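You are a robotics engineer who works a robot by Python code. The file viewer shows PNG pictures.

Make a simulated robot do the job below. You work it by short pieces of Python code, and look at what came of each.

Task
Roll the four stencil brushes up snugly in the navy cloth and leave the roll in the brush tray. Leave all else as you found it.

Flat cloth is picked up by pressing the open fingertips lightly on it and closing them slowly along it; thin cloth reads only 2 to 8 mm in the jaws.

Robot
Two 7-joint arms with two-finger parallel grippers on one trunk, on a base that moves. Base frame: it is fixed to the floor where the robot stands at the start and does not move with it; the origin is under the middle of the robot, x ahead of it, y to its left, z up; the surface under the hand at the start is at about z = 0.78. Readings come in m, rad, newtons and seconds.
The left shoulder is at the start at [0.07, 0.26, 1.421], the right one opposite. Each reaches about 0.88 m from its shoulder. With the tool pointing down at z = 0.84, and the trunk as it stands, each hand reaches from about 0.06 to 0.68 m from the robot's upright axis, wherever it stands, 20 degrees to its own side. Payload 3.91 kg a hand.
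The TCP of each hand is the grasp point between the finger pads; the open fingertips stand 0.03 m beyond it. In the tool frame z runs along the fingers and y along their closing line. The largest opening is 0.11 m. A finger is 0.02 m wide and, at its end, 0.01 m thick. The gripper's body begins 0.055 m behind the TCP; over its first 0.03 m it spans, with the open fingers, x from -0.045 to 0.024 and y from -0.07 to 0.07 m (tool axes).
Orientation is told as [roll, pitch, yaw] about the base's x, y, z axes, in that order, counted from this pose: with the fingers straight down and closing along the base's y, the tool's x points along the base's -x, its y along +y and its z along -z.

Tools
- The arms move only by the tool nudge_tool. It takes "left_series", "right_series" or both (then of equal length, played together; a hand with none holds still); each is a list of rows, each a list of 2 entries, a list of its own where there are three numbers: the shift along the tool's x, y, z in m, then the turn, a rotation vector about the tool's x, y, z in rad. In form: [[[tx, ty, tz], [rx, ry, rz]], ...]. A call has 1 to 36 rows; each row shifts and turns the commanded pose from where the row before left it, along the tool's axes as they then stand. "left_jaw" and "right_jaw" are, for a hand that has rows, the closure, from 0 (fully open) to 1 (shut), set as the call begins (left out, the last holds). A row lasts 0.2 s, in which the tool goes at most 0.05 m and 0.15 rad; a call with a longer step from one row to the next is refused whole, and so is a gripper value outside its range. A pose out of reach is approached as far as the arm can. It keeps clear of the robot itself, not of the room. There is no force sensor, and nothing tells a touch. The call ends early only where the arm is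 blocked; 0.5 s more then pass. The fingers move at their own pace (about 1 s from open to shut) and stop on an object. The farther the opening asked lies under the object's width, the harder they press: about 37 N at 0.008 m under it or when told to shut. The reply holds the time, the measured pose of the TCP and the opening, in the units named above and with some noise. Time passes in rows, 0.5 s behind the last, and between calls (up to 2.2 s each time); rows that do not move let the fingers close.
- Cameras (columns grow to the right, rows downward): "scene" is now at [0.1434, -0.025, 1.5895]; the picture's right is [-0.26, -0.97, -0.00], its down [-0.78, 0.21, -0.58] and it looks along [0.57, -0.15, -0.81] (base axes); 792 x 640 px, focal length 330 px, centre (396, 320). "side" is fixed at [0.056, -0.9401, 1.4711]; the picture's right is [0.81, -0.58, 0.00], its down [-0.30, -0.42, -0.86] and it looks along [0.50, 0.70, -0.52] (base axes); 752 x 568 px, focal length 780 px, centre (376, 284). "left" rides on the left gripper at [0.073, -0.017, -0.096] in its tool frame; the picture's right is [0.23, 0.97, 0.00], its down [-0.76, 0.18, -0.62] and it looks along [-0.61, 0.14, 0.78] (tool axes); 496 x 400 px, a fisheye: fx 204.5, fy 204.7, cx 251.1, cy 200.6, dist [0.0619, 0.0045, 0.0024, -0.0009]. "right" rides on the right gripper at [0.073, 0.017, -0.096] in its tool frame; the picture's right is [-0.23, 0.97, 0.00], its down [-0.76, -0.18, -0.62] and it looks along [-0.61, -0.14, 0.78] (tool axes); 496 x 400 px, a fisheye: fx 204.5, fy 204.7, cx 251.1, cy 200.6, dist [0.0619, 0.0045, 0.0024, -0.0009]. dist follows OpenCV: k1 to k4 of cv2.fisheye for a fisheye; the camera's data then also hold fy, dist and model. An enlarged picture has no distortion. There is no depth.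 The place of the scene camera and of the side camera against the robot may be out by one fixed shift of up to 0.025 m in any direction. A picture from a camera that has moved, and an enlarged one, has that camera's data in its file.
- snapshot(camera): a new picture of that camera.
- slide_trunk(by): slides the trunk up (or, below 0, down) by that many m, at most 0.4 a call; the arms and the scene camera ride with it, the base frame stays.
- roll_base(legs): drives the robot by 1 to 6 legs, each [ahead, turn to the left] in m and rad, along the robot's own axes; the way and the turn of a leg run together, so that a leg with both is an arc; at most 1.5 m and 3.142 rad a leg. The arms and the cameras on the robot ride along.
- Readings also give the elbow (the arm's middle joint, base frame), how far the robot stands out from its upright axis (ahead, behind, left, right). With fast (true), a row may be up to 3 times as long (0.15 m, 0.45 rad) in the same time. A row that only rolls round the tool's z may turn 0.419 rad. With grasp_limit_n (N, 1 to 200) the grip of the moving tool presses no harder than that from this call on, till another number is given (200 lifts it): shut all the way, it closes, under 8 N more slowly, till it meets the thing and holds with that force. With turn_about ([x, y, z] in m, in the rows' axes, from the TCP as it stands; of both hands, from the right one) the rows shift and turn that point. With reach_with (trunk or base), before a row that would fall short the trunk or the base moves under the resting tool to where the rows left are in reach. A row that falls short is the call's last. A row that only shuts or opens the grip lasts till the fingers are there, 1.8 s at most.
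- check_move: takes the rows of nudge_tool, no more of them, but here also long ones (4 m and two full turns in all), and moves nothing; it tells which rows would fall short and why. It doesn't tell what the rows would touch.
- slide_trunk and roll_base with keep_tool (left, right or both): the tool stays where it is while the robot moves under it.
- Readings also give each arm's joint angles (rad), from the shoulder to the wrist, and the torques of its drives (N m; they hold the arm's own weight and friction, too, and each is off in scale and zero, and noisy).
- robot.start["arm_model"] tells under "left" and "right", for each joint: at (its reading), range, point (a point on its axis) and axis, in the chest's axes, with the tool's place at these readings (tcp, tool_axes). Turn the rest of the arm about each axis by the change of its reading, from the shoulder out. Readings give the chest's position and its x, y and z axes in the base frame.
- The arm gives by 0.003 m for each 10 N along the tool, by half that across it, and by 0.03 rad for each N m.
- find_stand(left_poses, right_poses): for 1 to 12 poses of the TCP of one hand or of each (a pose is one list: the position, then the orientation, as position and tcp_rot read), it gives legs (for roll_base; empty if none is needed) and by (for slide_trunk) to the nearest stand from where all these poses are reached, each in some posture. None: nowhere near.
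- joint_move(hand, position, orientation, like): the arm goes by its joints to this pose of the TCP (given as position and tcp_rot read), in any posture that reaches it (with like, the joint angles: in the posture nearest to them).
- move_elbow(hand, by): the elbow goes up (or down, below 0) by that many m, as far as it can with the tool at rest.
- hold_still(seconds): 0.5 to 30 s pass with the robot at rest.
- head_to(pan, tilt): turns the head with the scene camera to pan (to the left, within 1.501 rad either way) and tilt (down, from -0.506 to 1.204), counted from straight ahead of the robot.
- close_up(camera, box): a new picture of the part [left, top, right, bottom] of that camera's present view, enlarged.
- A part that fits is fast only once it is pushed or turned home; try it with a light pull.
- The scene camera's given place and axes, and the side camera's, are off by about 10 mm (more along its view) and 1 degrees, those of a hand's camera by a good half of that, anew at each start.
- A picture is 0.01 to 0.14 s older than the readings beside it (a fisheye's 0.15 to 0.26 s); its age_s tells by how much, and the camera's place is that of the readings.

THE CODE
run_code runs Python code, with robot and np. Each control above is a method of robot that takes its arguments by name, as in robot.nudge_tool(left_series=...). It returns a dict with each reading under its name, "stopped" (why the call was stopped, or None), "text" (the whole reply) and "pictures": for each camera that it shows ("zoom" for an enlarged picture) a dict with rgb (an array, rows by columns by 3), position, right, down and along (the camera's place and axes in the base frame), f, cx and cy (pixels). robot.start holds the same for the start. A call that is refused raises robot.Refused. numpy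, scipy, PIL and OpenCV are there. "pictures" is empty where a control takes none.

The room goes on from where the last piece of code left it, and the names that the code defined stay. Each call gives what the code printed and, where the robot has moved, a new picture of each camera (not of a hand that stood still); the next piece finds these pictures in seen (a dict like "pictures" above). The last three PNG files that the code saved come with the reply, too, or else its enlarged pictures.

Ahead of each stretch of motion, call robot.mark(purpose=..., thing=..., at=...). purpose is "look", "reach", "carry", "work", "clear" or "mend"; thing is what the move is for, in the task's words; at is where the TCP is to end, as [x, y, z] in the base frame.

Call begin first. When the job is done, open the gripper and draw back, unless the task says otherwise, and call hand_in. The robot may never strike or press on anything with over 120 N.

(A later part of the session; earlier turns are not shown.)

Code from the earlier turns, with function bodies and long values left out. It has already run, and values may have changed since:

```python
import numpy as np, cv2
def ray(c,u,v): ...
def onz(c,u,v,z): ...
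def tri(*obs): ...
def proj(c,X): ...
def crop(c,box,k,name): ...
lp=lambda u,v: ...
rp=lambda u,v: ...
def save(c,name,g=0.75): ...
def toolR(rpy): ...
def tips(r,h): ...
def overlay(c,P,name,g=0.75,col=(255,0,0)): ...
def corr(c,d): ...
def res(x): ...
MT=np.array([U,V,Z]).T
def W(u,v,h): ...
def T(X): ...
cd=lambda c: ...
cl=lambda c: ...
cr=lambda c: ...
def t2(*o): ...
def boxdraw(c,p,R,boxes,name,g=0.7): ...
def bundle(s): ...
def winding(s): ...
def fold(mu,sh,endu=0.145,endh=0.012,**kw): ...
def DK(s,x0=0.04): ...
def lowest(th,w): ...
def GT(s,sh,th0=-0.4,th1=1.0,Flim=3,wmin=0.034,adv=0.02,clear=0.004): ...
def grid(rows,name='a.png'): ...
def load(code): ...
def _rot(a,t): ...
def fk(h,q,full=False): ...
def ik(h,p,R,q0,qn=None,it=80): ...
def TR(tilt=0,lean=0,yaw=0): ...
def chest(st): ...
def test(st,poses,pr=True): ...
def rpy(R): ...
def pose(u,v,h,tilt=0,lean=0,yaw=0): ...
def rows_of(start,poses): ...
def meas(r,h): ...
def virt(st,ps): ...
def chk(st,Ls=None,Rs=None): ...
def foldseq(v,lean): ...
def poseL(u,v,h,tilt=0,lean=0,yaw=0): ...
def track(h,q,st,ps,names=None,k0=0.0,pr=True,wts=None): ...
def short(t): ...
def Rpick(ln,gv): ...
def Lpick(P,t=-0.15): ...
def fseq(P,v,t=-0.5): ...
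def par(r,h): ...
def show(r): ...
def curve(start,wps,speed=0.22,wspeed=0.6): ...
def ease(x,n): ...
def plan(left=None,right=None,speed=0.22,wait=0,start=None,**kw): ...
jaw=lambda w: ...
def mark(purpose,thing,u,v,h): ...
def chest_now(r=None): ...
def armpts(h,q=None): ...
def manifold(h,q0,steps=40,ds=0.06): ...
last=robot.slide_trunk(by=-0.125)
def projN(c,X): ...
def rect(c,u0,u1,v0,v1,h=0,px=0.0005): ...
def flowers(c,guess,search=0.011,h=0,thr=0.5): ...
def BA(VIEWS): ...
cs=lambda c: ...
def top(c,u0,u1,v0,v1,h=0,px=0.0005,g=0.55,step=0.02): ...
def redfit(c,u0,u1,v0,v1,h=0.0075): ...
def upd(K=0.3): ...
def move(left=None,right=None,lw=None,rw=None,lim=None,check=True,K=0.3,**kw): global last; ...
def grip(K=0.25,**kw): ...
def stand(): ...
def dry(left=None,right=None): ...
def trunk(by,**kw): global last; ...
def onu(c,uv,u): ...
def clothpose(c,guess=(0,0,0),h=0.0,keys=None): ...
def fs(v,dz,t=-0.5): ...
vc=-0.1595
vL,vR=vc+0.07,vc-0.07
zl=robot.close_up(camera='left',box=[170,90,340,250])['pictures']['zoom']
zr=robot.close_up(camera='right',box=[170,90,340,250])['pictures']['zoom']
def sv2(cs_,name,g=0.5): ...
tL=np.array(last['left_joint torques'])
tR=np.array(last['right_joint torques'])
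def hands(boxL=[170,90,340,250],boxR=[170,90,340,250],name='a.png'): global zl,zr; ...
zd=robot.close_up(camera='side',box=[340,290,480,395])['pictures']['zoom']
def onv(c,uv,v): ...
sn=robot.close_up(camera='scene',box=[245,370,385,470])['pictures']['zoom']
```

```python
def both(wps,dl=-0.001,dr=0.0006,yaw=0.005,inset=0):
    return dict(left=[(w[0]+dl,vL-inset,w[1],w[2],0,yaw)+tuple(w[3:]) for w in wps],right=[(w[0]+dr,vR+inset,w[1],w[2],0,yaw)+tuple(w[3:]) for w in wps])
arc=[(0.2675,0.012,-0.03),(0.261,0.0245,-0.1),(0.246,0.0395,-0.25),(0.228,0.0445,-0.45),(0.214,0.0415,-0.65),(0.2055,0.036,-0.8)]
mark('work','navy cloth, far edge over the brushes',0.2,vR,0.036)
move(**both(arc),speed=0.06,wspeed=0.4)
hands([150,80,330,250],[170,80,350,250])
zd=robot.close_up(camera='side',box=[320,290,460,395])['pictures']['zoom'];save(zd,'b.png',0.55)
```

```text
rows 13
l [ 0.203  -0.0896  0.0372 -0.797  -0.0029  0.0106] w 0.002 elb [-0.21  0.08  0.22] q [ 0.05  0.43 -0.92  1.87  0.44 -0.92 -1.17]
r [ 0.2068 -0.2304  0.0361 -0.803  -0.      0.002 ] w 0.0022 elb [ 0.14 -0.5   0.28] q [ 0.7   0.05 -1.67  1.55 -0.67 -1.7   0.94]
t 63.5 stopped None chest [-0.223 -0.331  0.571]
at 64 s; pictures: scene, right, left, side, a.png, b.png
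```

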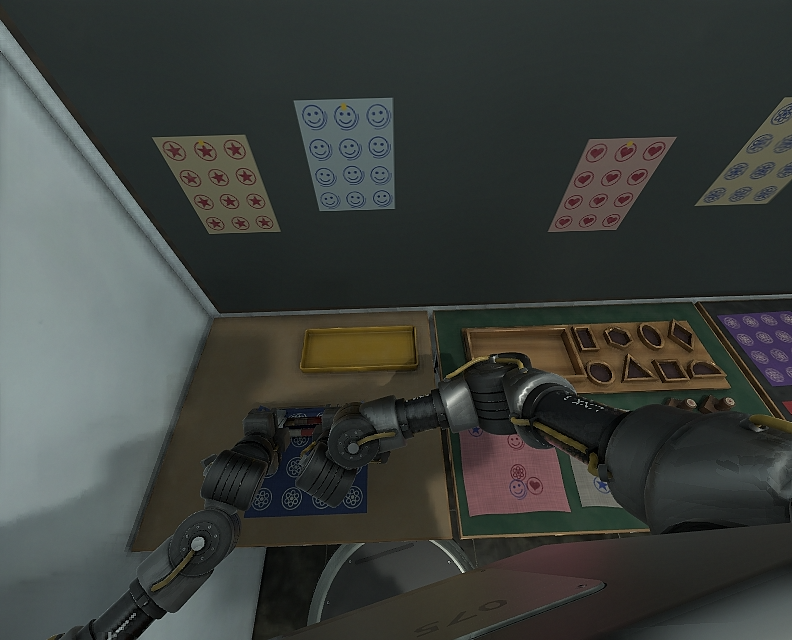

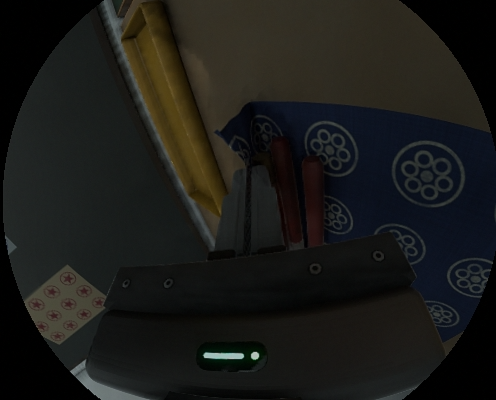

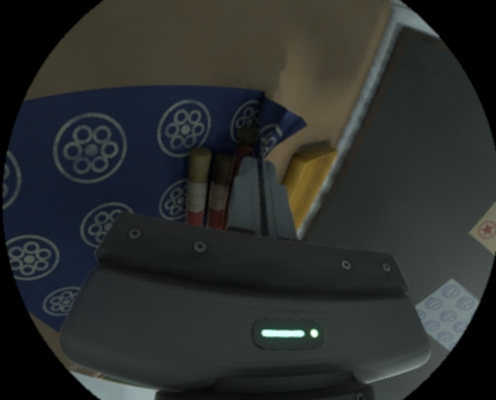

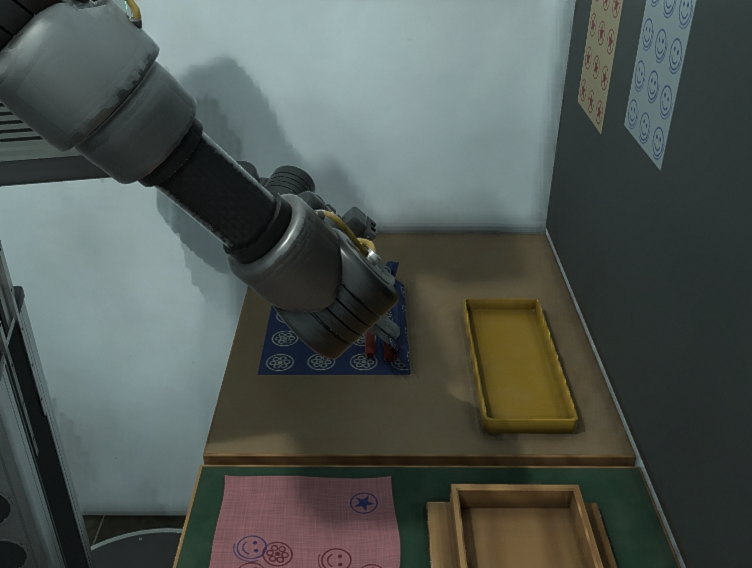

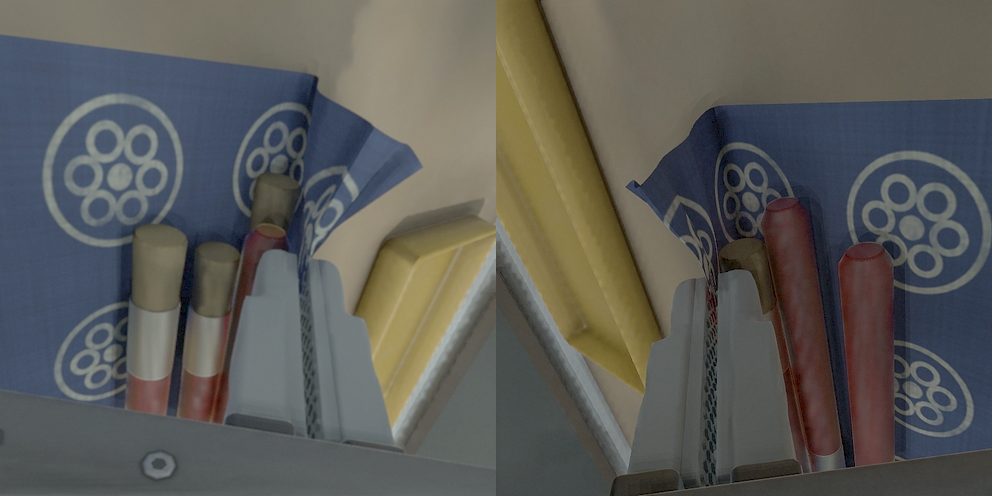

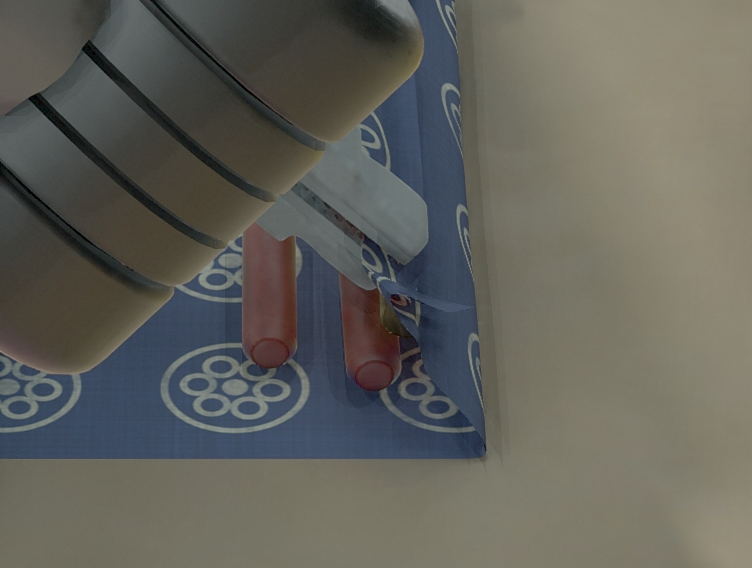

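```python
P,p,Ax=armpts('left');print(np.array(P),Ax[3])
for q in manifold('left',last['left_joint angles'],40)[::4]:
    P,p,Ax=armpts('left',q);print(np.round(q,2),'elb',np.round(P[3],3),'w5',np.round(P[4],3))
print('pinch pose near edge')
c,Rc=chest_now();p,R=poseL(0.035,vL,0.0)
q,e=ik('left',Rc.T@(p-c),Rc.T@R,[0,0,0,1.8,0,-1.7,-1.5])
for q in manifold('left',q,30)[::4]:
    P,p,Ax=armpts('left',q);print(np.round(q,2),'elb',np.round(P[3],3),'w5',np.round(P[4],3))
```

```text
[[-0.1971 -0.1324  0.571 ]
 [-0.2134 -0.0619  0.571 ]
 [-0.2186 -0.0145  0.468 ]
 [-0.207   0.0786  0.2183]
 [-0.0283 -0.0685  0.1837]
 [ 0.0453 -0.0919  0.1919]
 [ 0.0846 -0.0917  0.1535]] [-0.6406 -0.7093 -0.2941]
[-0.26 -0.39  0.13  1.88 -0.1  -0.85 -2.05] elb [-0.24  -0.212  0.223] w5 [-0.027 -0.12   0.191]
[-0.26 -0.26 -0.01  1.88 -0.02 -0.85 -1.93] elb [-0.255 -0.173  0.21 ] w5 [-0.029 -0.113  0.189]
[-0.25 -0.13 -0.15  1.88  0.06 -0.85 -1.81] elb [-0.263 -0.13   0.201] w5 [-0.031 -0.106  0.187]
[-0.23 -0.01 -0.29  1.88  0.14 -0.86 -1.68] elb [-0.265 -0.086  0.196] w5 [-0.032 -0.099  0.186]
[-0.18  0.11 -0.43  1.88  0.22 -0.87 -1.56] elb [-0.26  -0.042  0.195] w5 [-0.032 -0.092  0.185]
[-0.13  0.23 -0.58  1.87  0.29 -0.88 -1.44] elb [-0.249 -0.     0.198] w5 [-0.032 -0.085  0.184]
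[-0.05  0.33 -0.73  1.87  0.36 -0.9  -1.32] elb [-0.233  0.038  0.205] w5 [-0.03  -0.077  0.184]
[ 0.03  0.41 -0.88  1.87  0.42 -0.92 -1.2 ] elb [-0.213  0.071  0.215] w5 [-0.029 -0.07   0.184]
[ 0.13  0.48 -1.05  1.87  0.48 -0.94 -1.09] elb [-0.189  0.099  0.228] w5 [-0.026 -0.063  0.184]
[ 0.23  0.53 -1.21  1.86  0.53 -0.96 -0.97] elb [-0.164  0.122  0.242] w5 [-0.024 -0.057  0.185]
[ 0.35  0.57 -1.38  1.86  0.57 -0.99 -0.86] elb [-0.137  0.139  0.258] w5 [-0.02  -0.05   0.186]
[ 0.46  0.59 -1.55  1.86  0.61 -1.01 -0.75] elb [-0.11   0.152  0.275] w5 [-0.016 -0.044  0.188]
[ 0.58  0.6  -1.72  1.86  0.63 -1.04 -0.64] elb [-0.082  0.16   0.292] w5 [-0.011 -0.038  0.191]
[ 0.7   0.58 -1.89  1.86  0.65 -1.07 -0.51] elb [-0.054  0.164  0.311] w5 [-0.005 -0.033  0.194]
[ 0.81  0.56 -2.05  1.86  0.67 -1.1  -0.39] elb [-0.026  0.163  0.33 ] w5 [ 0.001 -0.028  0.198]
[ 0.92  0.52 -2.21  1.86  0.66 -1.13 -0.25] elb [0.003 0.158 0.349] w5 [ 0.009 -0.024  0.203]
[ 1.02  0.47 -2.35  1.86  0.65 -1.16 -0.09] elb [0.03  0.149 0.369] w5 [ 0.018 -0.021  0.209]
[ 1.1   0.4  -2.48  1.86  0.61 -1.19  0.07] elb [0.056 0.135 0.389] w5 [ 0.027 -0.02   0.216]
pinch pose near edge
[-0.12 -0.4   0.45  1.91 -1.43 -1.87 -0.9 ] elb [-0.198 -0.197  0.216] w5 [-0.023 -0.043  0.197]
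[-0.17 -0.33  0.33  1.93 -1.25 -1.84 -0.95] elb [-0.218 -0.18   0.21 ] w5 [-0.026 -0.046  0.2  ]
[-0.2  -0.26  0.22  1.95 -1.06 -1.81 -1.02] elb [-0.235 -0.161  0.205] w5 [-0.029 -0.05   0.202]
[-0.23 -0.2   0.11  1.96 -0.87 -1.79 -1.09] elb [-0.249 -0.143  0.202] w5 [-0.032 -0.055  0.203]
[-0.24 -0.13  0.01  1.97 -0.68 -1.77 -1.17] elb [-0.26  -0.124  0.199] w5 [-0.035 -0.06   0.205]
[-0.25 -0.07 -0.08  1.98 -0.49 -1.76 -1.25] elb [-0.268 -0.104  0.198] w5 [-0.037 -0.066  0.206]
[-0.25 -0.01 -0.18  1.99 -0.3  -1.75 -1.33] elb [-0.273 -0.085  0.197] w5 [-0.039 -0.072  0.206]
[-0.24  0.05 -0.28  1.99 -0.1  -1.75 -1.42] elb [-0.274 -0.065  0.196] w5 [-0.04  -0.078  0.206]
[-0.22  0.11 -0.38  1.99  0.09 -1.75 -1.5 ] elb [-0.272 -0.046  0.196] w5 [-0.041 -0.084  0.206]
[-0.19  0.16 -0.48  1.99  0.29 -1.75 -1.58] elb [-0.267 -0.028  0.197] w5 [-0.041 -0.09   0.206]
[-0.15  0.21 -0.58  1.98  0.48 -1.76 -1.66] elb [-0.258 -0.01   0.198] w5 [-0.041 -0.097  0.206]
[-0.11  0.25 -0.68  1.97  0.67 -1.77 -1.74] elb [-0.247  0.007  0.199] w5 [-0.04  -0.103  0.205]
[-0.06  0.29 -0.79  1.96  0.85 -1.78 -1.82] elb [-0.232  0.023  0.201] w5 [-0.038 -0.108  0.204]
[ 0.    0.33 -0.91  1.95  1.04 -1.81 -1.89] elb [-0.215  0.038  0.205] w5 [-0.037 -0.113  0.202]
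[ 0.07  0.36 -1.03  1.93  1.22 -1.83 -1.96] elb [-0.196  0.052  0.209] w5 [-0.034 -0.118  0.2  ]
at 64 s; pictures: none, as the robot has not moved
```

```python
last=robot.move_elbow(hand='left',by=-0.018);show(last);upd(0.4)
mark('clear','navy cloth',0.16,vR,0.075)
move(**both([(0.197,0.046,-0.76,0.03),(0.165,0.075,-0.55,0.08)]),lw=0.014,rw=0.014,wait=2,lim=200)
hands([150,60,330,230],[170,60,350,230])
zd=robot.close_up(camera='side',box=[320,290,460,395])['pictures']['zoom'];save(zd,'b.png',0.55)
```

```text
l [ 0.2041 -0.0891  0.0363 -0.797  -0.0029  0.0106] w 0.002 elb [-0.24  0.04  0.2 ] q [-0.06  0.31 -0.7   1.87  0.35 -0.9  -1.34]
r [ 0.2068 -0.2304  0.0356 -0.802  -0.0014  0.006 ] w 0.0022 elb [ 0.14 -0.5   0.28] q [ 0.7   0.05 -1.66  1.55 -0.68 -1.7   0.94]
t 64.7 stopped None chest [-0.223 -0.331  0.57 ]
rows 9
l [ 0.1622 -0.0901  0.0752 -0.55    0.0047  0.0051] w 0.0138 elb [-0.23  0.03  0.2 ] q [-0.05  0.3  -0.65  2.08  0.28 -1.36 -1.36]
r [ 0.1671 -0.2291  0.0757 -0.551   0.      0.006 ] w 0.0138 elb [ 0.05 -0.52  0.22] q [ 0.39  0.05 -1.14  1.77 -0.71 -1.83  0.47]
t 67.4 stopped None chest [-0.223 -0.331  0.57 ]
at 68 s; pictures: scene, right, left, side, a.png, b.png
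```

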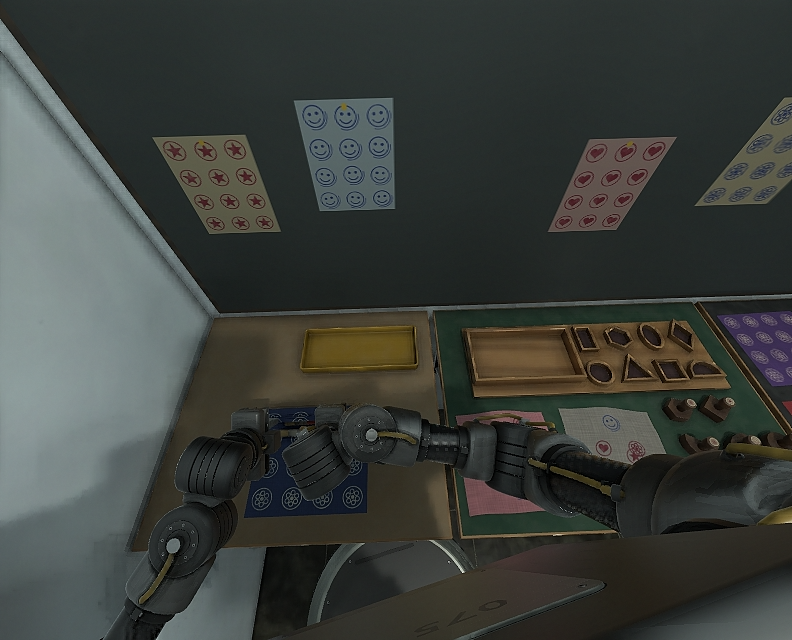

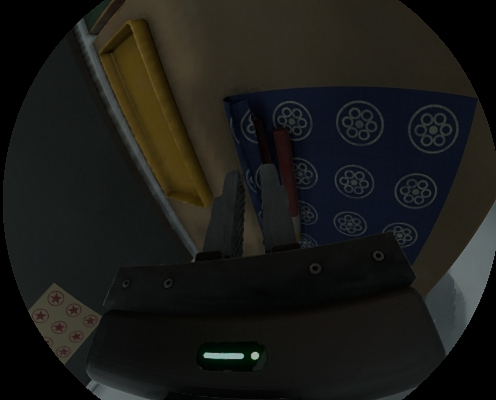

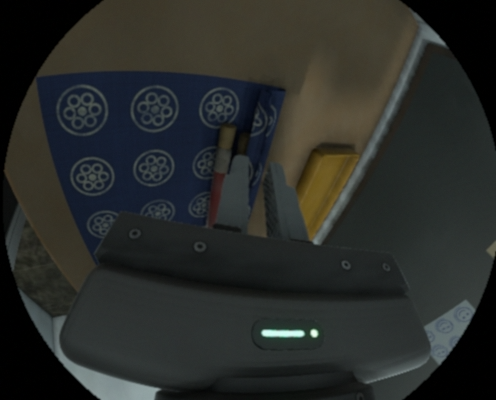

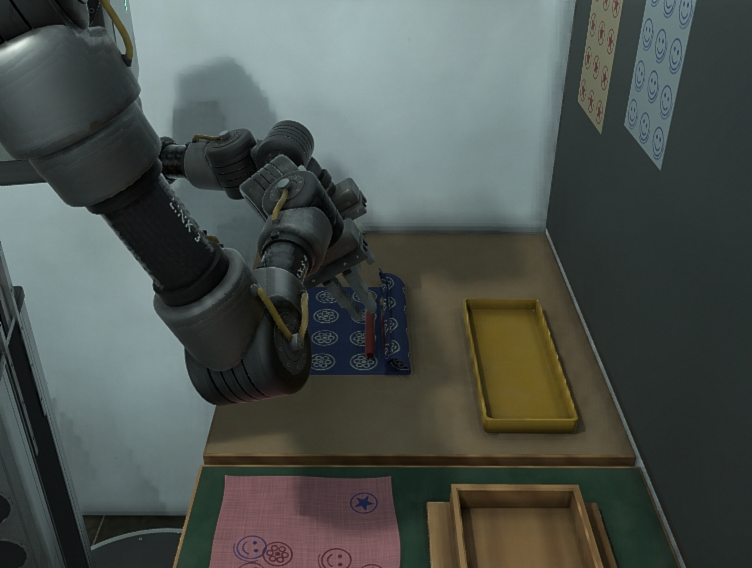

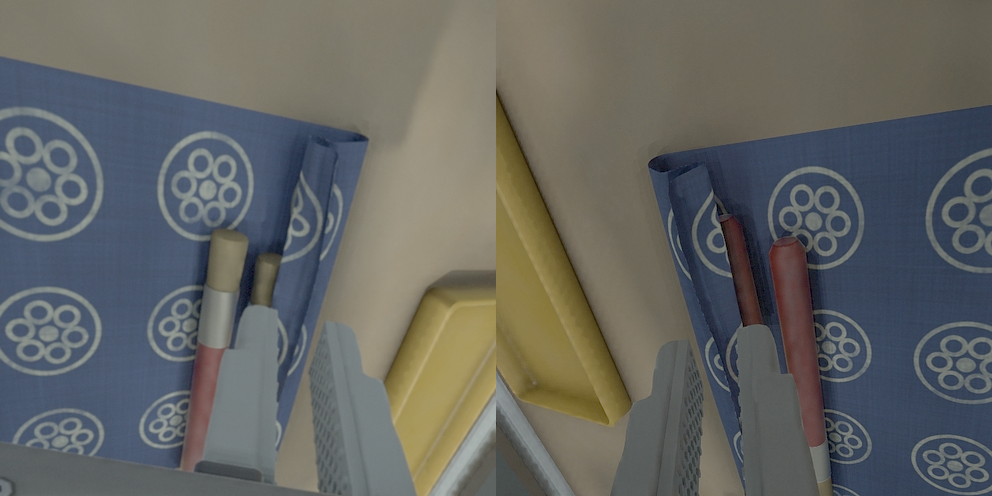

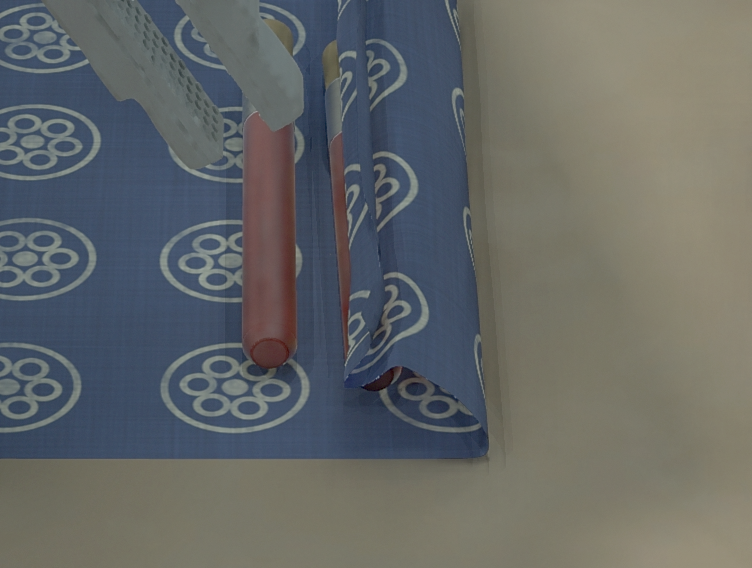

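```python
hands([225,75,305,155],[205,80,285,160])
zd=robot.close_up(camera='side',box=[345,255,455,385])['pictures']['zoom'];save(zd,'b.png',0.5)
sn=robot.close_up(camera='scene',box=[250,385,380,470])['pictures']['zoom'];save(sn,'c.png',0.5)
```

```text
at 68 s; pictures: a.png, b.png, c.png
```

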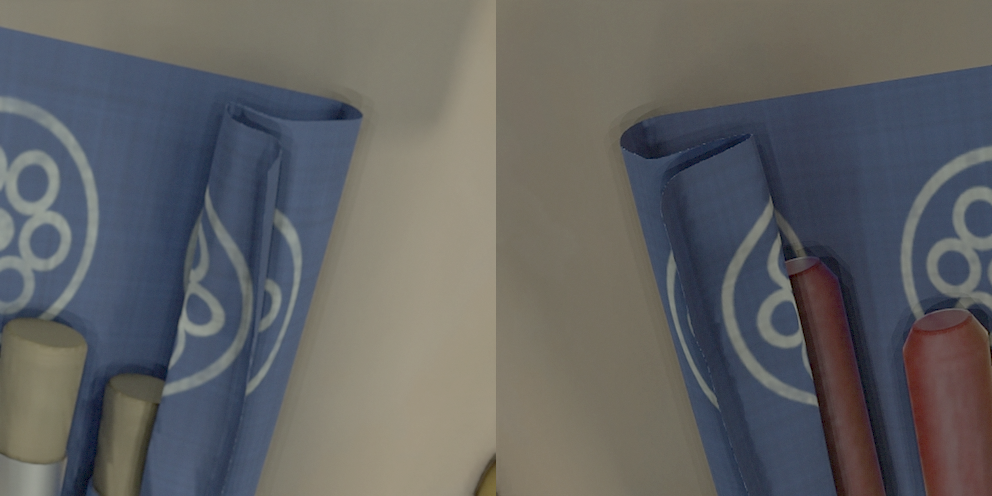

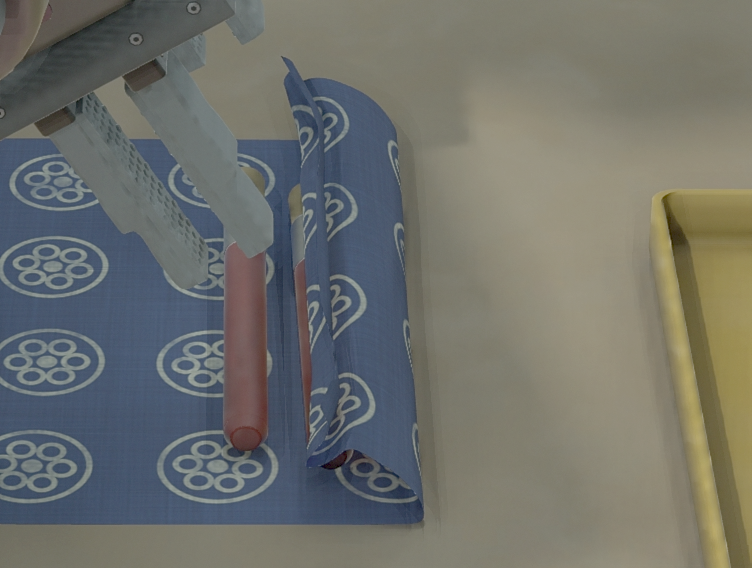

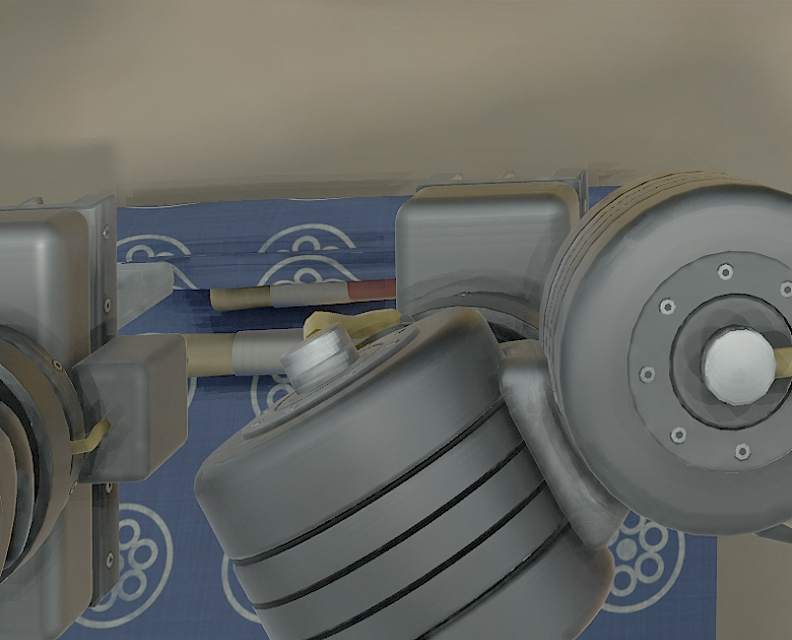

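```python
print('left edge');
for uv in[(335,101),(362,119),(285,121),(228,105),(280,142),(268,168)]:print(uv,onv(cl(zl),uv,vc+0.119))
print('left corner tri',t2((cl(zl),268,168),(cd(zd),282,56)))
print('right edge')
for uv in[(165,116),(126,143),(150,158),(215,140),(253,133),(180,172),(166,190)]:print(uv,onv(cr(zr),uv,vc-0.119))
for uv in[(423,521),(418,496),(358,449),(335,458),(308,465),(330,432),(335,395)]:print(uv,onv(cd(zd),uv,vc-0.119))
print('mid edge',t2((cs(sn),300,256),(cd(zd),327,222)),t2((cs(sn),300,280),(cd(zd),302,240)))
```

```text
left edge
(335, 101) [ 0.2558 -0.0405 -0.0292]
(362, 119) [ 0.2472 -0.0405 -0.0095]
(285, 121) [ 0.2093 -0.0405  0.0132]
(228, 105) [ 0.2004 -0.0405  0.0081]
(280, 142) [ 0.1921 -0.0405  0.0347]
(268, 168) [ 0.1744 -0.0405  0.0556]
left corner tri [ 0.1852 -0.0431  0.0415  0.0004]
right edge
(165, 116) [ 0.2225 -0.2785  0.0073]
(126, 143) [ 0.2183 -0.2785  0.0239]
(150, 158) [ 0.2037 -0.2785  0.0359]
(215, 140) [ 0.1953 -0.2785  0.0298]
(253, 133) [ 0.189  -0.2785  0.0285]
(180, 172) [ 0.1903 -0.2785  0.0458]
(166, 190) [ 0.1865 -0.2785  0.0541]
(423, 521) [ 0.2304 -0.2785  0.0031]
(418, 496) [ 0.2285 -0.2785  0.0133]
(358, 449) [ 0.2087 -0.2785  0.0321]
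(335, 458) [ 0.2014 -0.2785  0.0284]
(308, 465) [ 0.1927 -0.2785  0.0256]
(330, 432) [ 0.1996 -0.2785  0.0388]
(335, 395) [ 0.2009 -0.2785  0.0533]
mid edge [ 0.2019 -0.1248  0.0199  0.0009] [ 0.1942 -0.1244  0.0125  0.0022]
at 68 s; pictures: none, as the robot has not moved
```

```python
def ontrace(c1,uv,c2,poly):
    # point on ray of c1 whose projection in c2 is nearest to polyline
    p,d=ray(c1,*uv);ts=np.linspace(0.08,0.9,3000);X=p+ts[:,None]*d;Q=projN(c2,X)
    P=np.array(poly,float);PP=np.vstack([np.linspace(a,b,60) for a,b in zip(P[:-1],P[1:])])
    D=np.linalg.norm(Q[:,None]-PP[None],axis=2).min(1);i=D.argmin();return np.r_[T(X[i]),D[i]]
edge=[(282,56),(292,62),(322,115),(325,170),(327,222),(330,290),(333,335),(336,395),(330,432)]
apex=[(285,85),(299,135),(301,200),(306,260),(311,340),(310,430),(308,465)]
for uv in[(268,168),(262,250),(250,350),(243,420),(237,490)]:print('edgeL',ontrace(cl(zl),uv,cd(zd),edge))
for uv in[(166,190),(176,250),(190,320),(212,410),(233,490)]:print('edgeR',ontrace(cr(zr),uv,cd(zd),edge))
for uv in[(226,108),(190,270),(163,400)]:print('apexL',ontrace(cl(zl),uv,cd(zd),apex))
for uv in[(253,135),(290,270),(335,480)]:print('apexR',ontrace(cr(zr),uv,cd(zd),apex))
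print('edge mid',ontrace(cs(sn),(300,256),cd(zd),edge),ontrace(cs(sn),(300,281),cd(zd),apex))
```

```text
edgeL [ 0.1868 -0.0433  0.0401  0.0834]
edgeL [ 0.1945 -0.0561  0.0346  0.0984]
edgeL [ 0.1998 -0.0733  0.0324  0.3528]
edgeL [ 0.1997 -0.0847  0.036   0.2975]
edgeL [ 0.1998 -0.0965  0.0399  0.2661]
edgeR [ 0.2    -0.2744  0.0385  0.1055]
edgeR [ 0.201  -0.2657  0.0389  0.1062]
edgeR [ 0.2018 -0.2547  0.0395  0.0404]
edgeR [ 0.2014 -0.2396  0.0408  0.4225]
edgeR [ 0.2013 -0.2245  0.0415  0.26  ]
apexL [ 0.1869 -0.0386  0.0263  1.8989]
apexL [ 0.1906 -0.0639  0.022   0.3281]
apexL [ 0.1916 -0.0872  0.0221  0.3556]
apexR [ 0.1923 -0.2773  0.0242  1.845 ]
apexR [ 0.1936 -0.2554  0.0207  0.2114]
apexR [ 0.1943 -0.2152  0.0202  0.4027]
edge mid [ 0.2009 -0.1261  0.0252  0.2171] [ 0.1922 -0.1269  0.0237  0.1337]
at 68 s; pictures: none, as the robot has not moved
```

```python
mark('work','navy cloth, smooth the hem over the brushes',0.15,vR,0.04)
sw=[(0.205,0.066,-0.3,0.12),(0.238,0.051,-0.09,0.1),(0.237,0.0388,-0.05,0.05),(0.20,0.0385,-0.05,0.05),(0.16,0.039,-0.05,0.07),(0.13,0.042,-0.08,0.08)]
move(**both(sw),lw=0.038,rw=0.038,wspeed=0.7)
hands([250,70,420,240],[90,70,260,240])
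zd=robot.close_up(camera='side',box=[335,255,445,385])['pictures']['zoom'];save(zd,'b.png',0.5)
sn=robot.close_up(camera='scene',box=[250,385,380,470])['pictures']['zoom'];save(sn,'c.png',0.5)
```

```text
Traceback (most recent call last):
  File "code62", line 4, in <module>
    move(**both(sw),lw=0.038,rw=0.038,wspeed=0.7)
    ~~~~^^^^^^^^^^^^^^^^^^^^^^^^^^^^^^^^^^^^^^^^^
  File "code34", line 11, in move
    if not t.startswith('every'):raise RuntimeError(t)
                                 ^^^^^^^^^^^^^^^^^^^^^
RuntimeError: right hand would fall short: row 5 (row 5: the arm would meet the robot's body; short by 0.007 m and 0.035 rad; another posture of the arm reaches the last pose; with reach_with the robot looks for a place from which the rows are in reach)
at 68 s; pictures: scene, side
```

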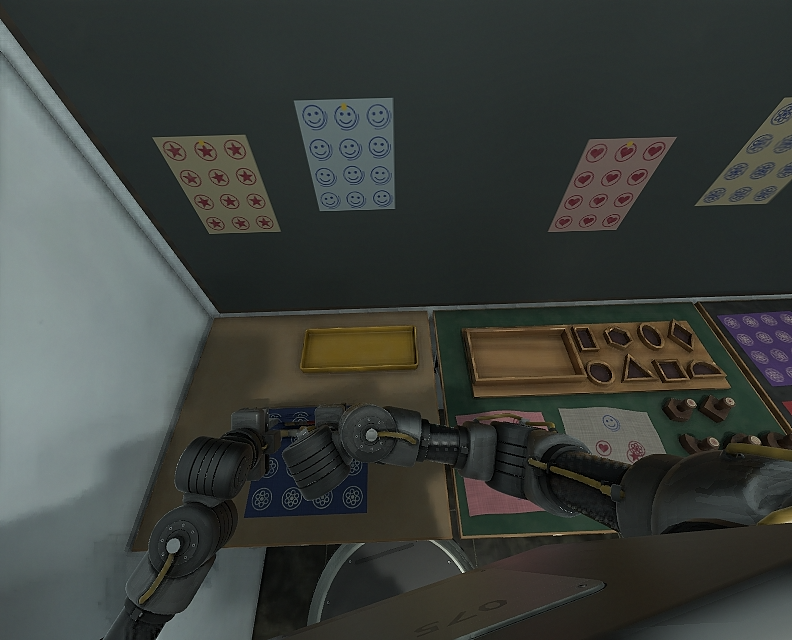

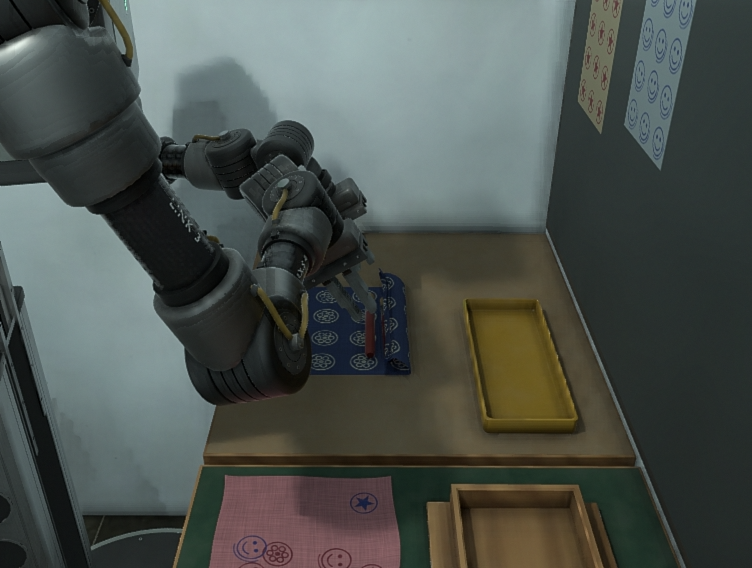

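```python
seqR=[pose(w[0],vR,w[1],w[2]) for w in sw]+[pose(a,vR,b,c) for a,b,c in[(0.04,0.02,0),(0.04,0,0),(0.07,0.07,-0.1),(0.17,0.11,-0.15),(0.25,0.07,-0.05),(0.28,0.02,0)]]
MF=manifold('right',last['right_joint angles'],45)
for q in MF[::4]:
    P,p,Ax=armpts('right',q);o,_=track('right',q,stand(),seqR,pr=False);o=np.array(o)
    print(np.round(q,2),'elb',np.round(P[3],3),'min j2 %.2f  j5 %.2f  j6 %.2f j3 %.2f'%(o[:,1].min(),o[:,4].min(),o[:,5].min(),o[:,2].min()))
```

```text
[ 0.23 -0.14 -0.77  1.67 -1.46 -1.97  0.83] elb [-0.008 -0.474  0.213] min j2 -0.40  j5 -1.43  j6 -2.01 j3 -0.52
[ 0.27 -0.08 -0.87  1.7  -1.28 -1.91  0.75] elb [ 0.009 -0.49   0.214] min j2 -0.35  j5 -1.29  j6 -2.01 j3 -0.52
[ 0.31 -0.03 -0.96  1.73 -1.09 -1.88  0.66] elb [ 0.025 -0.504  0.216] min j2 -0.31  j5 -1.11  j6 -2.01 j3 -0.57
[ 0.35  0.02 -1.05  1.75 -0.9  -1.85  0.57] elb [ 0.039 -0.516  0.219] min j2 -0.28  j5 -0.92  j6 -2.01 j3 -0.62
[ 0.39  0.05 -1.14  1.77 -0.71 -1.83  0.47] elb [ 0.053 -0.526  0.223] min j2 -0.26  j5 -0.73  j6 -2.01 j3 -0.69
[ 0.43  0.08 -1.23  1.78 -0.52 -1.81  0.37] elb [ 0.066 -0.533  0.228] min j2 -0.24  j5 -0.54  j6 -2.00 j3 -0.76
[ 0.47  0.1  -1.32  1.79 -0.33 -1.8   0.27] elb [ 0.079 -0.537  0.234] min j2 -0.22  j5 -0.35  j6 -1.98 j3 -0.84
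[ 0.51  0.11 -1.42  1.8  -0.13 -1.8   0.17] elb [ 0.091 -0.539  0.241] min j2 -0.22  j5 -0.17  j6 -1.98 j3 -0.95
[ 0.55  0.12 -1.51  1.8   0.06 -1.8   0.07] elb [ 0.103 -0.538  0.248] min j2 -0.22  j5 0.02  j6 -1.98 j3 -1.05
[ 0.6   0.12 -1.6   1.8   0.25 -1.8  -0.03] elb [ 0.114 -0.534  0.255] min j2 -0.22  j5 0.20  j6 -1.98 j3 -1.15
[ 0.64  0.11 -1.69  1.79  0.44 -1.81 -0.13] elb [ 0.124 -0.528  0.263] min j2 -0.23  j5 0.37  j6 -1.99 j3 -1.25
[ 0.69  0.09 -1.78  1.78  0.64 -1.82 -0.23] elb [ 0.133 -0.519  0.272] min j2 -0.24  j5 0.54  j6 -2.01 j3 -1.36
[ 0.73  0.06 -1.87  1.76  0.83 -1.84 -0.33] elb [ 0.142 -0.508  0.28 ] min j2 -0.24  j5 0.55  j6 -2.01 j3 -1.46
[ 0.77  0.03 -1.97  1.74  1.02 -1.86 -0.42] elb [ 0.149 -0.495  0.29 ] min j2 -0.24  j5 0.55  j6 -2.01 j3 -1.51
[ 0.82 -0.01 -2.06  1.71  1.2  -1.9  -0.51] elb [ 0.156 -0.479  0.301] min j2 -0.24  j5 0.55  j6 -2.01 j3 -1.53
[ 0.87 -0.06 -2.16  1.68  1.39 -1.94 -0.6 ] elb [ 0.161 -0.461  0.313] min j2 -0.24  j5 0.55  j6 -2.01 j3 -1.65
at 68 s; pictures: none, as the robot has not moved
```

```python
def seq2(v,ln,lp=0,dz=0,tt=-0.2):
    return [(w[0],v,w[1]-dz,w[2],ln) for w in sw]+[(a,v,b-dz,c,l) for a,b,c,l in[(0.04,0.02,0,lp),(0.04,0,0,lp),(0.06,0.05,tt/2,lp),(0.11,0.095,tt,lp),(0.17,0.11,tt,lp),(0.23,0.08,tt,lp),(0.27,0.02,tt,lp)]]
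for ln,lp,dv,dz,tt in[(0.1,0,0,0,-0.2),(0.15,0,-0.01,0,-0.3),(0.15,0.1,-0.01,0,-0.3),(0.2,0.15,-0.01,0,-0.2),(0.2,0.1,-0.01,0.04,-0.2),(0.25,0.25,0,0,-0.2)]:
    print(ln,lp,dv,dz,tt,short(dry(left=seq2(vL,0,0,dz,tt),right=seq2(vR+dv,ln,lp,dz,tt))))
c,Rc=chest_now()
p,R=pose(0.22,vR-0.01,0.085,-0.15);qh,e=ik('right',Rc.T@(p-c),Rc.T@R,[1.2,0.05,-1.8,1.4,-1.2,-0.5,1.5]);print(qh,e)
q0=np.array(last['right_joint angles'])
for f in np.linspace(0,1,6):
    pp,RR=fk('right',q0+f*(qh-q0));print(np.round(T(c+Rc@(pp+0.03*RR[:,2])),3),np.round(MT.T@Rc@RR[:,2],2))
```

```text
0.1 0 0 0 -0.2 right : row 2, 3, 4, 7, 9, 10, 11, 12, 13 (row 2: the arm would meet the robot's body; short by 0.009 m and 0.052 rad
0.15 0 -0.01 0 -0.3 right : row 2, 3, 4, 7, 9, 10, 11, 12 (row 2: the arm would meet the robot's body; short by 0.009 m and 0.052 rad
0.15 0.1 -0.01 0 -0.3 right : row 2, 3, 4, 9, 10, 11, 12 (row 2: the arm would meet the robot's body; short by 0.009 m and 0.052 rad
0.2 0.15 -0.01 0 -0.2 right : row 2, 3, 4, 5, 6, 7, 9, 10, 11, 13 (row 2: the arm would meet the robot's body; short by 0.024 m and 0.122 rad
0.2 0.1 -0.01 0.04 -0.2 OK
0.25 0.25 0 0 -0.2 right : row 2, 3, 4, 5, 6, 7, 8, 9, 10, 11, 13 (row 2: the arm would meet the robot's body; short by 0.026 m and 0.14 rad
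[ 1.2399 -0.0114 -1.807   1.5239 -1.3544 -0.4671  1.7739] 2.1621922417192034e-16
[ 0.166 -0.231  0.076] [ 0.52  0.   -0.85]
[ 0.174 -0.167  0.086] [ 0.51  0.24 -0.82]
[ 0.169 -0.135  0.087] [ 0.41  0.37 -0.83]
[ 0.169 -0.139  0.079] [ 0.29  0.36 -0.88]
[ 0.186 -0.177  0.073] [ 0.2   0.23 -0.95]
[ 0.22  -0.239  0.085] [ 0.15  0.   -0.99]
at 68 s; pictures: scene, side
```

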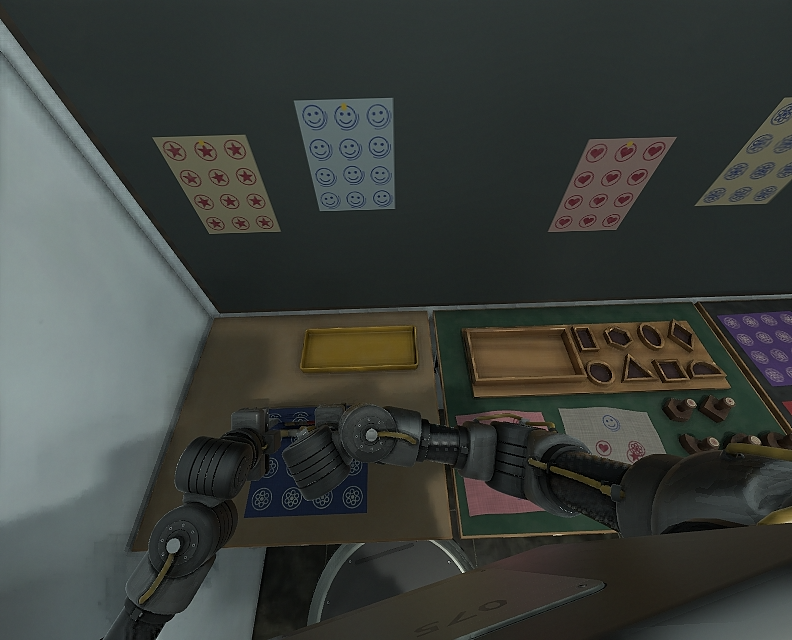

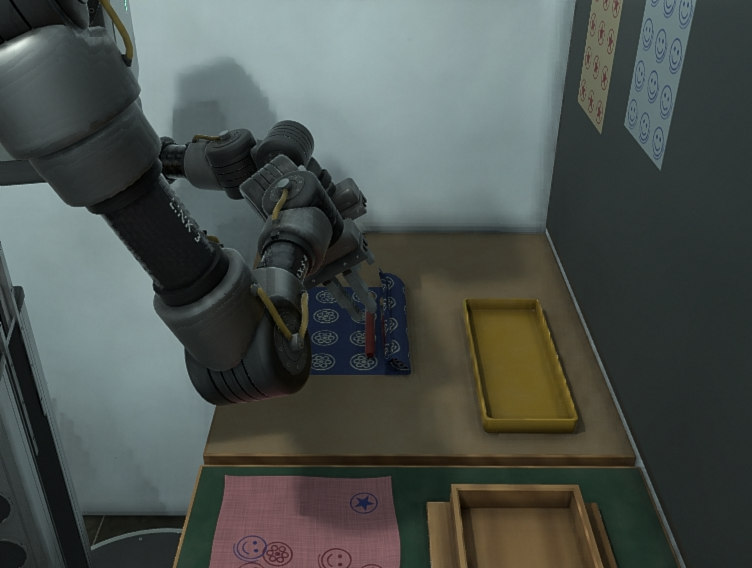

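```python
for ln,lp,dv,dz,tt in[(0,0,0,0.04,-0.1),(0,0,0,0.06,-0.1),(0,0,-0.01,0.04,-0.2),(0,0,-0.01,0.06,-0.2),(0,0,-0.005,0.07,0),(0.1,0,-0.005,0.06,-0.1)]:
    print(ln,lp,dv,dz,tt,short(dry(left=seq2(vL,0,0,dz,tt),right=seq2(vR+dv,ln,lp,dz,tt))))
```

```text
0 0 0 0.04 -0.1 right : row 5, 6, 7, 8, 9, 10, 11, 12 (row 5: the arm would meet the robot's body; short by 0.037 m and 0.0 rad
0 0 0 0.06 -0.1 right : row 6, 7, 8, 9, 10, 11, 12 (row 6: the arm would meet the robot's body; short by 0.021 m and 0.017 rad
0 0 -0.01 0.04 -0.2 right : row 4, 5, 6, 7, 8, 9, 10, 11, 12 (row 4: the arm would meet the robot's body; short by 0.011 m and 0.0 rad
0 0 -0.01 0.06 -0.2 right : row 10, 13 (row 10: the arm would meet the robot's body; short by 0.027 m and 0.035 rad
0 0 -0.005 0.07 0 right : row 10, 12, 13 (row 10: the arm would meet the robot's body; short by 0.039 m and 0.0 rad
0.1 0 -0.005 0.06 -0.1 OK
at 68 s; pictures: scene, side
```

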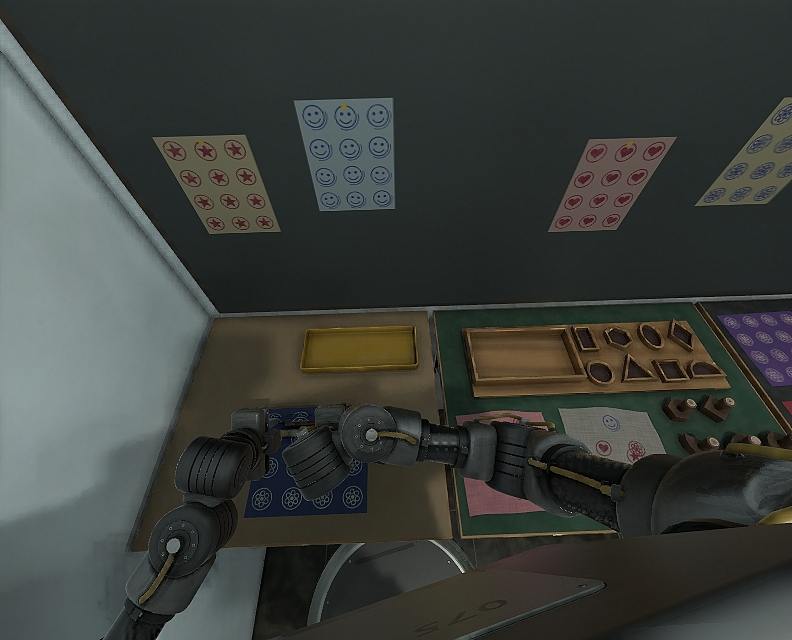

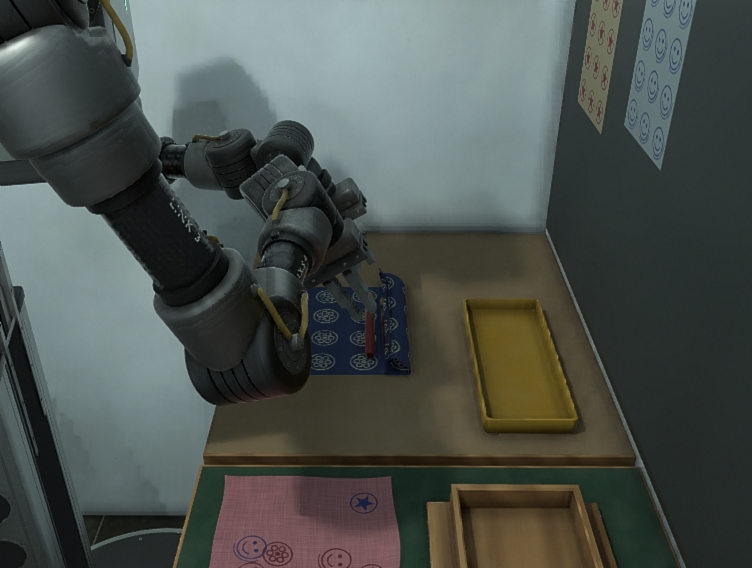

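```python
stx=list(stand());stx[3]+=0.05
o,_=track('right',last['right_joint angles'],stx,[pose(0.205,vR-0.005,0.066,-0.3),pose(0.238,vR-0.005,0.05,-0.08)])
c,Rc=chest(stx)
for q in manifold('right',o[-1],70)[::5]:
    P=fk('right',q,True)[2];print(np.round(q,2),np.round(T(c+Rc@P[3]),3))
print(short(dry(left=[(0.205,vL,0.03,-0.3),(0.238,vL,0.0,-0.08)],right=[(0.205,vR-0.005,0.03,-0.3),(0.238,vR-0.005,0.0,-0.08)])))
```

```text
1 err 0.000 [ 0.33 -0.01 -0.83  1.51 -0.74 -1.6   0.21] elbow [ 0.04 -0.51  0.27] w5 [ 0.16 -0.31  0.28]
2 err 0.000 [ 0.36 -0.15 -0.47  1.25 -0.83 -1.59 -0.02] elbow [ 0.04 -0.47  0.28] w5 [ 0.22 -0.31  0.27]
[ 1.4  -0.26 -2.55  1.29 -0.66 -0.02  1.9 ] [ 0.219 -0.377  0.532]
[ 1.33 -0.19 -2.37  1.26 -0.81 -0.1   1.77] [ 0.226 -0.4    0.511]
[ 1.25 -0.12 -2.18  1.23 -0.94 -0.2   1.64] [ 0.227 -0.421  0.487]
[ 1.17 -0.07 -1.99  1.19 -1.06 -0.31  1.51] [ 0.223 -0.438  0.461]
[ 1.08 -0.04 -1.8   1.16 -1.16 -0.44  1.4 ] [ 0.215 -0.452  0.436]
[ 0.99 -0.02 -1.6   1.12 -1.25 -0.59  1.28] [ 0.202 -0.462  0.411]
[ 0.9  -0.01 -1.4   1.09 -1.32 -0.74  1.17] [ 0.187 -0.468  0.387]
[ 0.81 -0.02 -1.2   1.07 -1.37 -0.9   1.06] [ 0.169 -0.471  0.366]
[ 0.72 -0.04 -1.    1.05 -1.41 -1.07  0.94] [ 0.148 -0.47   0.347]
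[ 0.63 -0.07 -0.81  1.05 -1.41 -1.23  0.8 ] [ 0.127 -0.467  0.33 ]
[ 0.55 -0.1  -0.64  1.07 -1.36 -1.38  0.64] [ 0.103 -0.464  0.314]
[ 0.48 -0.13 -0.52  1.12 -1.25 -1.49  0.44] [ 0.08  -0.461  0.301]
[ 0.42 -0.15 -0.47  1.19 -1.08 -1.55  0.22] [ 0.06  -0.462  0.291]
[ 0.37 -0.15 -0.47  1.24 -0.87 -1.58  0.02] [ 0.045 -0.465  0.283]
[ 0.34 -0.15 -0.49  1.29 -0.66 -1.6  -0.18] [ 0.033 -0.468  0.278]
[ 0.31 -0.14 -0.53  1.32 -0.43 -1.61 -0.37] [ 0.025 -0.47   0.274]
[ 0.3  -0.14 -0.58  1.34 -0.2  -1.61 -0.55] [ 0.02  -0.471  0.272]
[ 0.3  -0.14 -0.63  1.34  0.03 -1.61 -0.74] [ 0.017 -0.47   0.271]
[ 0.3  -0.15 -0.68  1.33  0.26 -1.61 -0.92] [ 0.016 -0.466  0.272]
[ 0.31 -0.16 -0.72  1.31  0.49 -1.61 -1.11] [ 0.016 -0.46   0.274]
[ 0.32 -0.19 -0.75  1.28  0.72 -1.6  -1.3 ] [ 0.017 -0.45   0.277]
[ 0.33 -0.22 -0.76  1.23  0.93 -1.58 -1.5 ] [ 0.017 -0.436  0.283]
[ 0.35 -0.27 -0.73  1.17  1.13 -1.54 -1.7 ] [ 0.016 -0.419  0.289]
[ 0.35 -0.34 -0.65  1.11  1.29 -1.47 -1.91] [ 0.012 -0.398  0.299]
OK
at 68 s; pictures: scene, side
```

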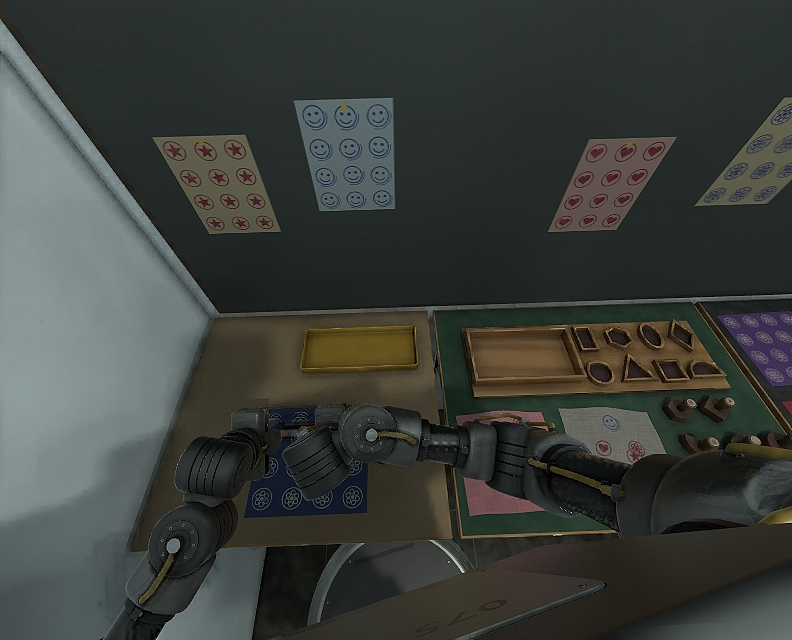

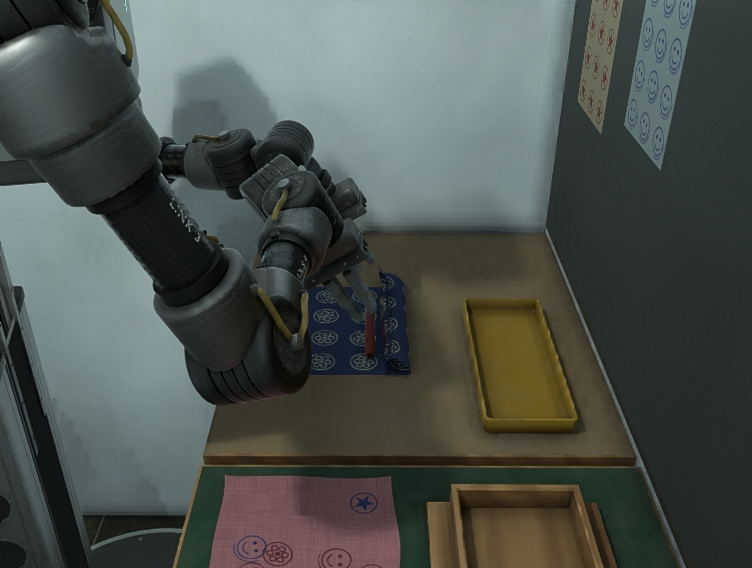

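```python
trunk(0.055)
vR=vc-0.073
move(**both([(0.21,0.095,-0.3,0.15),(0.241,0.06,-0.07,0.12),(0.241,0.046,-0.04,0.06)]),lw=0.038,rw=0.038,wspeed=0.7)
last=robot.move_elbow(hand='right',by=0.17);show(last);upd(0.5)
print(short(dry(left=seq2(vL,0,0,0,-0.1)[2:],right=seq2(vR,0,0,0,-0.1)[2:])))
```

```text
l [ 0.1629 -0.0909  0.1285 -0.55    0.0047  0.0071] w 0.0138 elb [-0.23  0.02  0.25] q [-0.06  0.28 -0.64  2.08  0.32 -1.36 -1.41]
r [ 0.1666 -0.2301  0.1293 -0.553   0.0024  0.0048] w 0.0138 elb [ 0.05 -0.52  0.28] q [ 0.38  0.05 -1.13  1.76 -0.74 -1.82  0.49]
t 69.2 stopped None chest [-0.223 -0.331  0.625]
rows 7
l [ 0.242  -0.0916  0.0445 -0.043   0.002   0.0055] w 0.0378 elb [-0.08 -0.07  0.27] q [ 0.27 -0.08 -0.32  1.37  0.13 -1.61 -1.59]
r [ 0.2416 -0.2319  0.0463 -0.038  -0.004   0.0072] w 0.0379 elb [ 0.08 -0.46  0.31] q [ 0.48 -0.14 -0.49  1.08 -1.13 -1.49  0.27]
t 71.7 stopped None chest [-0.222 -0.331  0.625]
l [ 0.2416 -0.0913  0.0448 -0.043   0.002   0.0055] w 0.0378 elb [-0.08 -0.07  0.27] q [ 0.27 -0.08 -0.32  1.38  0.13 -1.62 -1.59]
r [ 0.2404 -0.2339  0.0462 -0.04   -0.004   0.0072] w 0.0379 elb [ 0.22 -0.42  0.47] q [ 1.21 -0.11 -2.1   1.14 -0.98 -0.18  1.52]
t 74.3 stopped None chest [-0.223 -0.33   0.623]
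OK
at 74 s; pictures: scene, right, left, side
```

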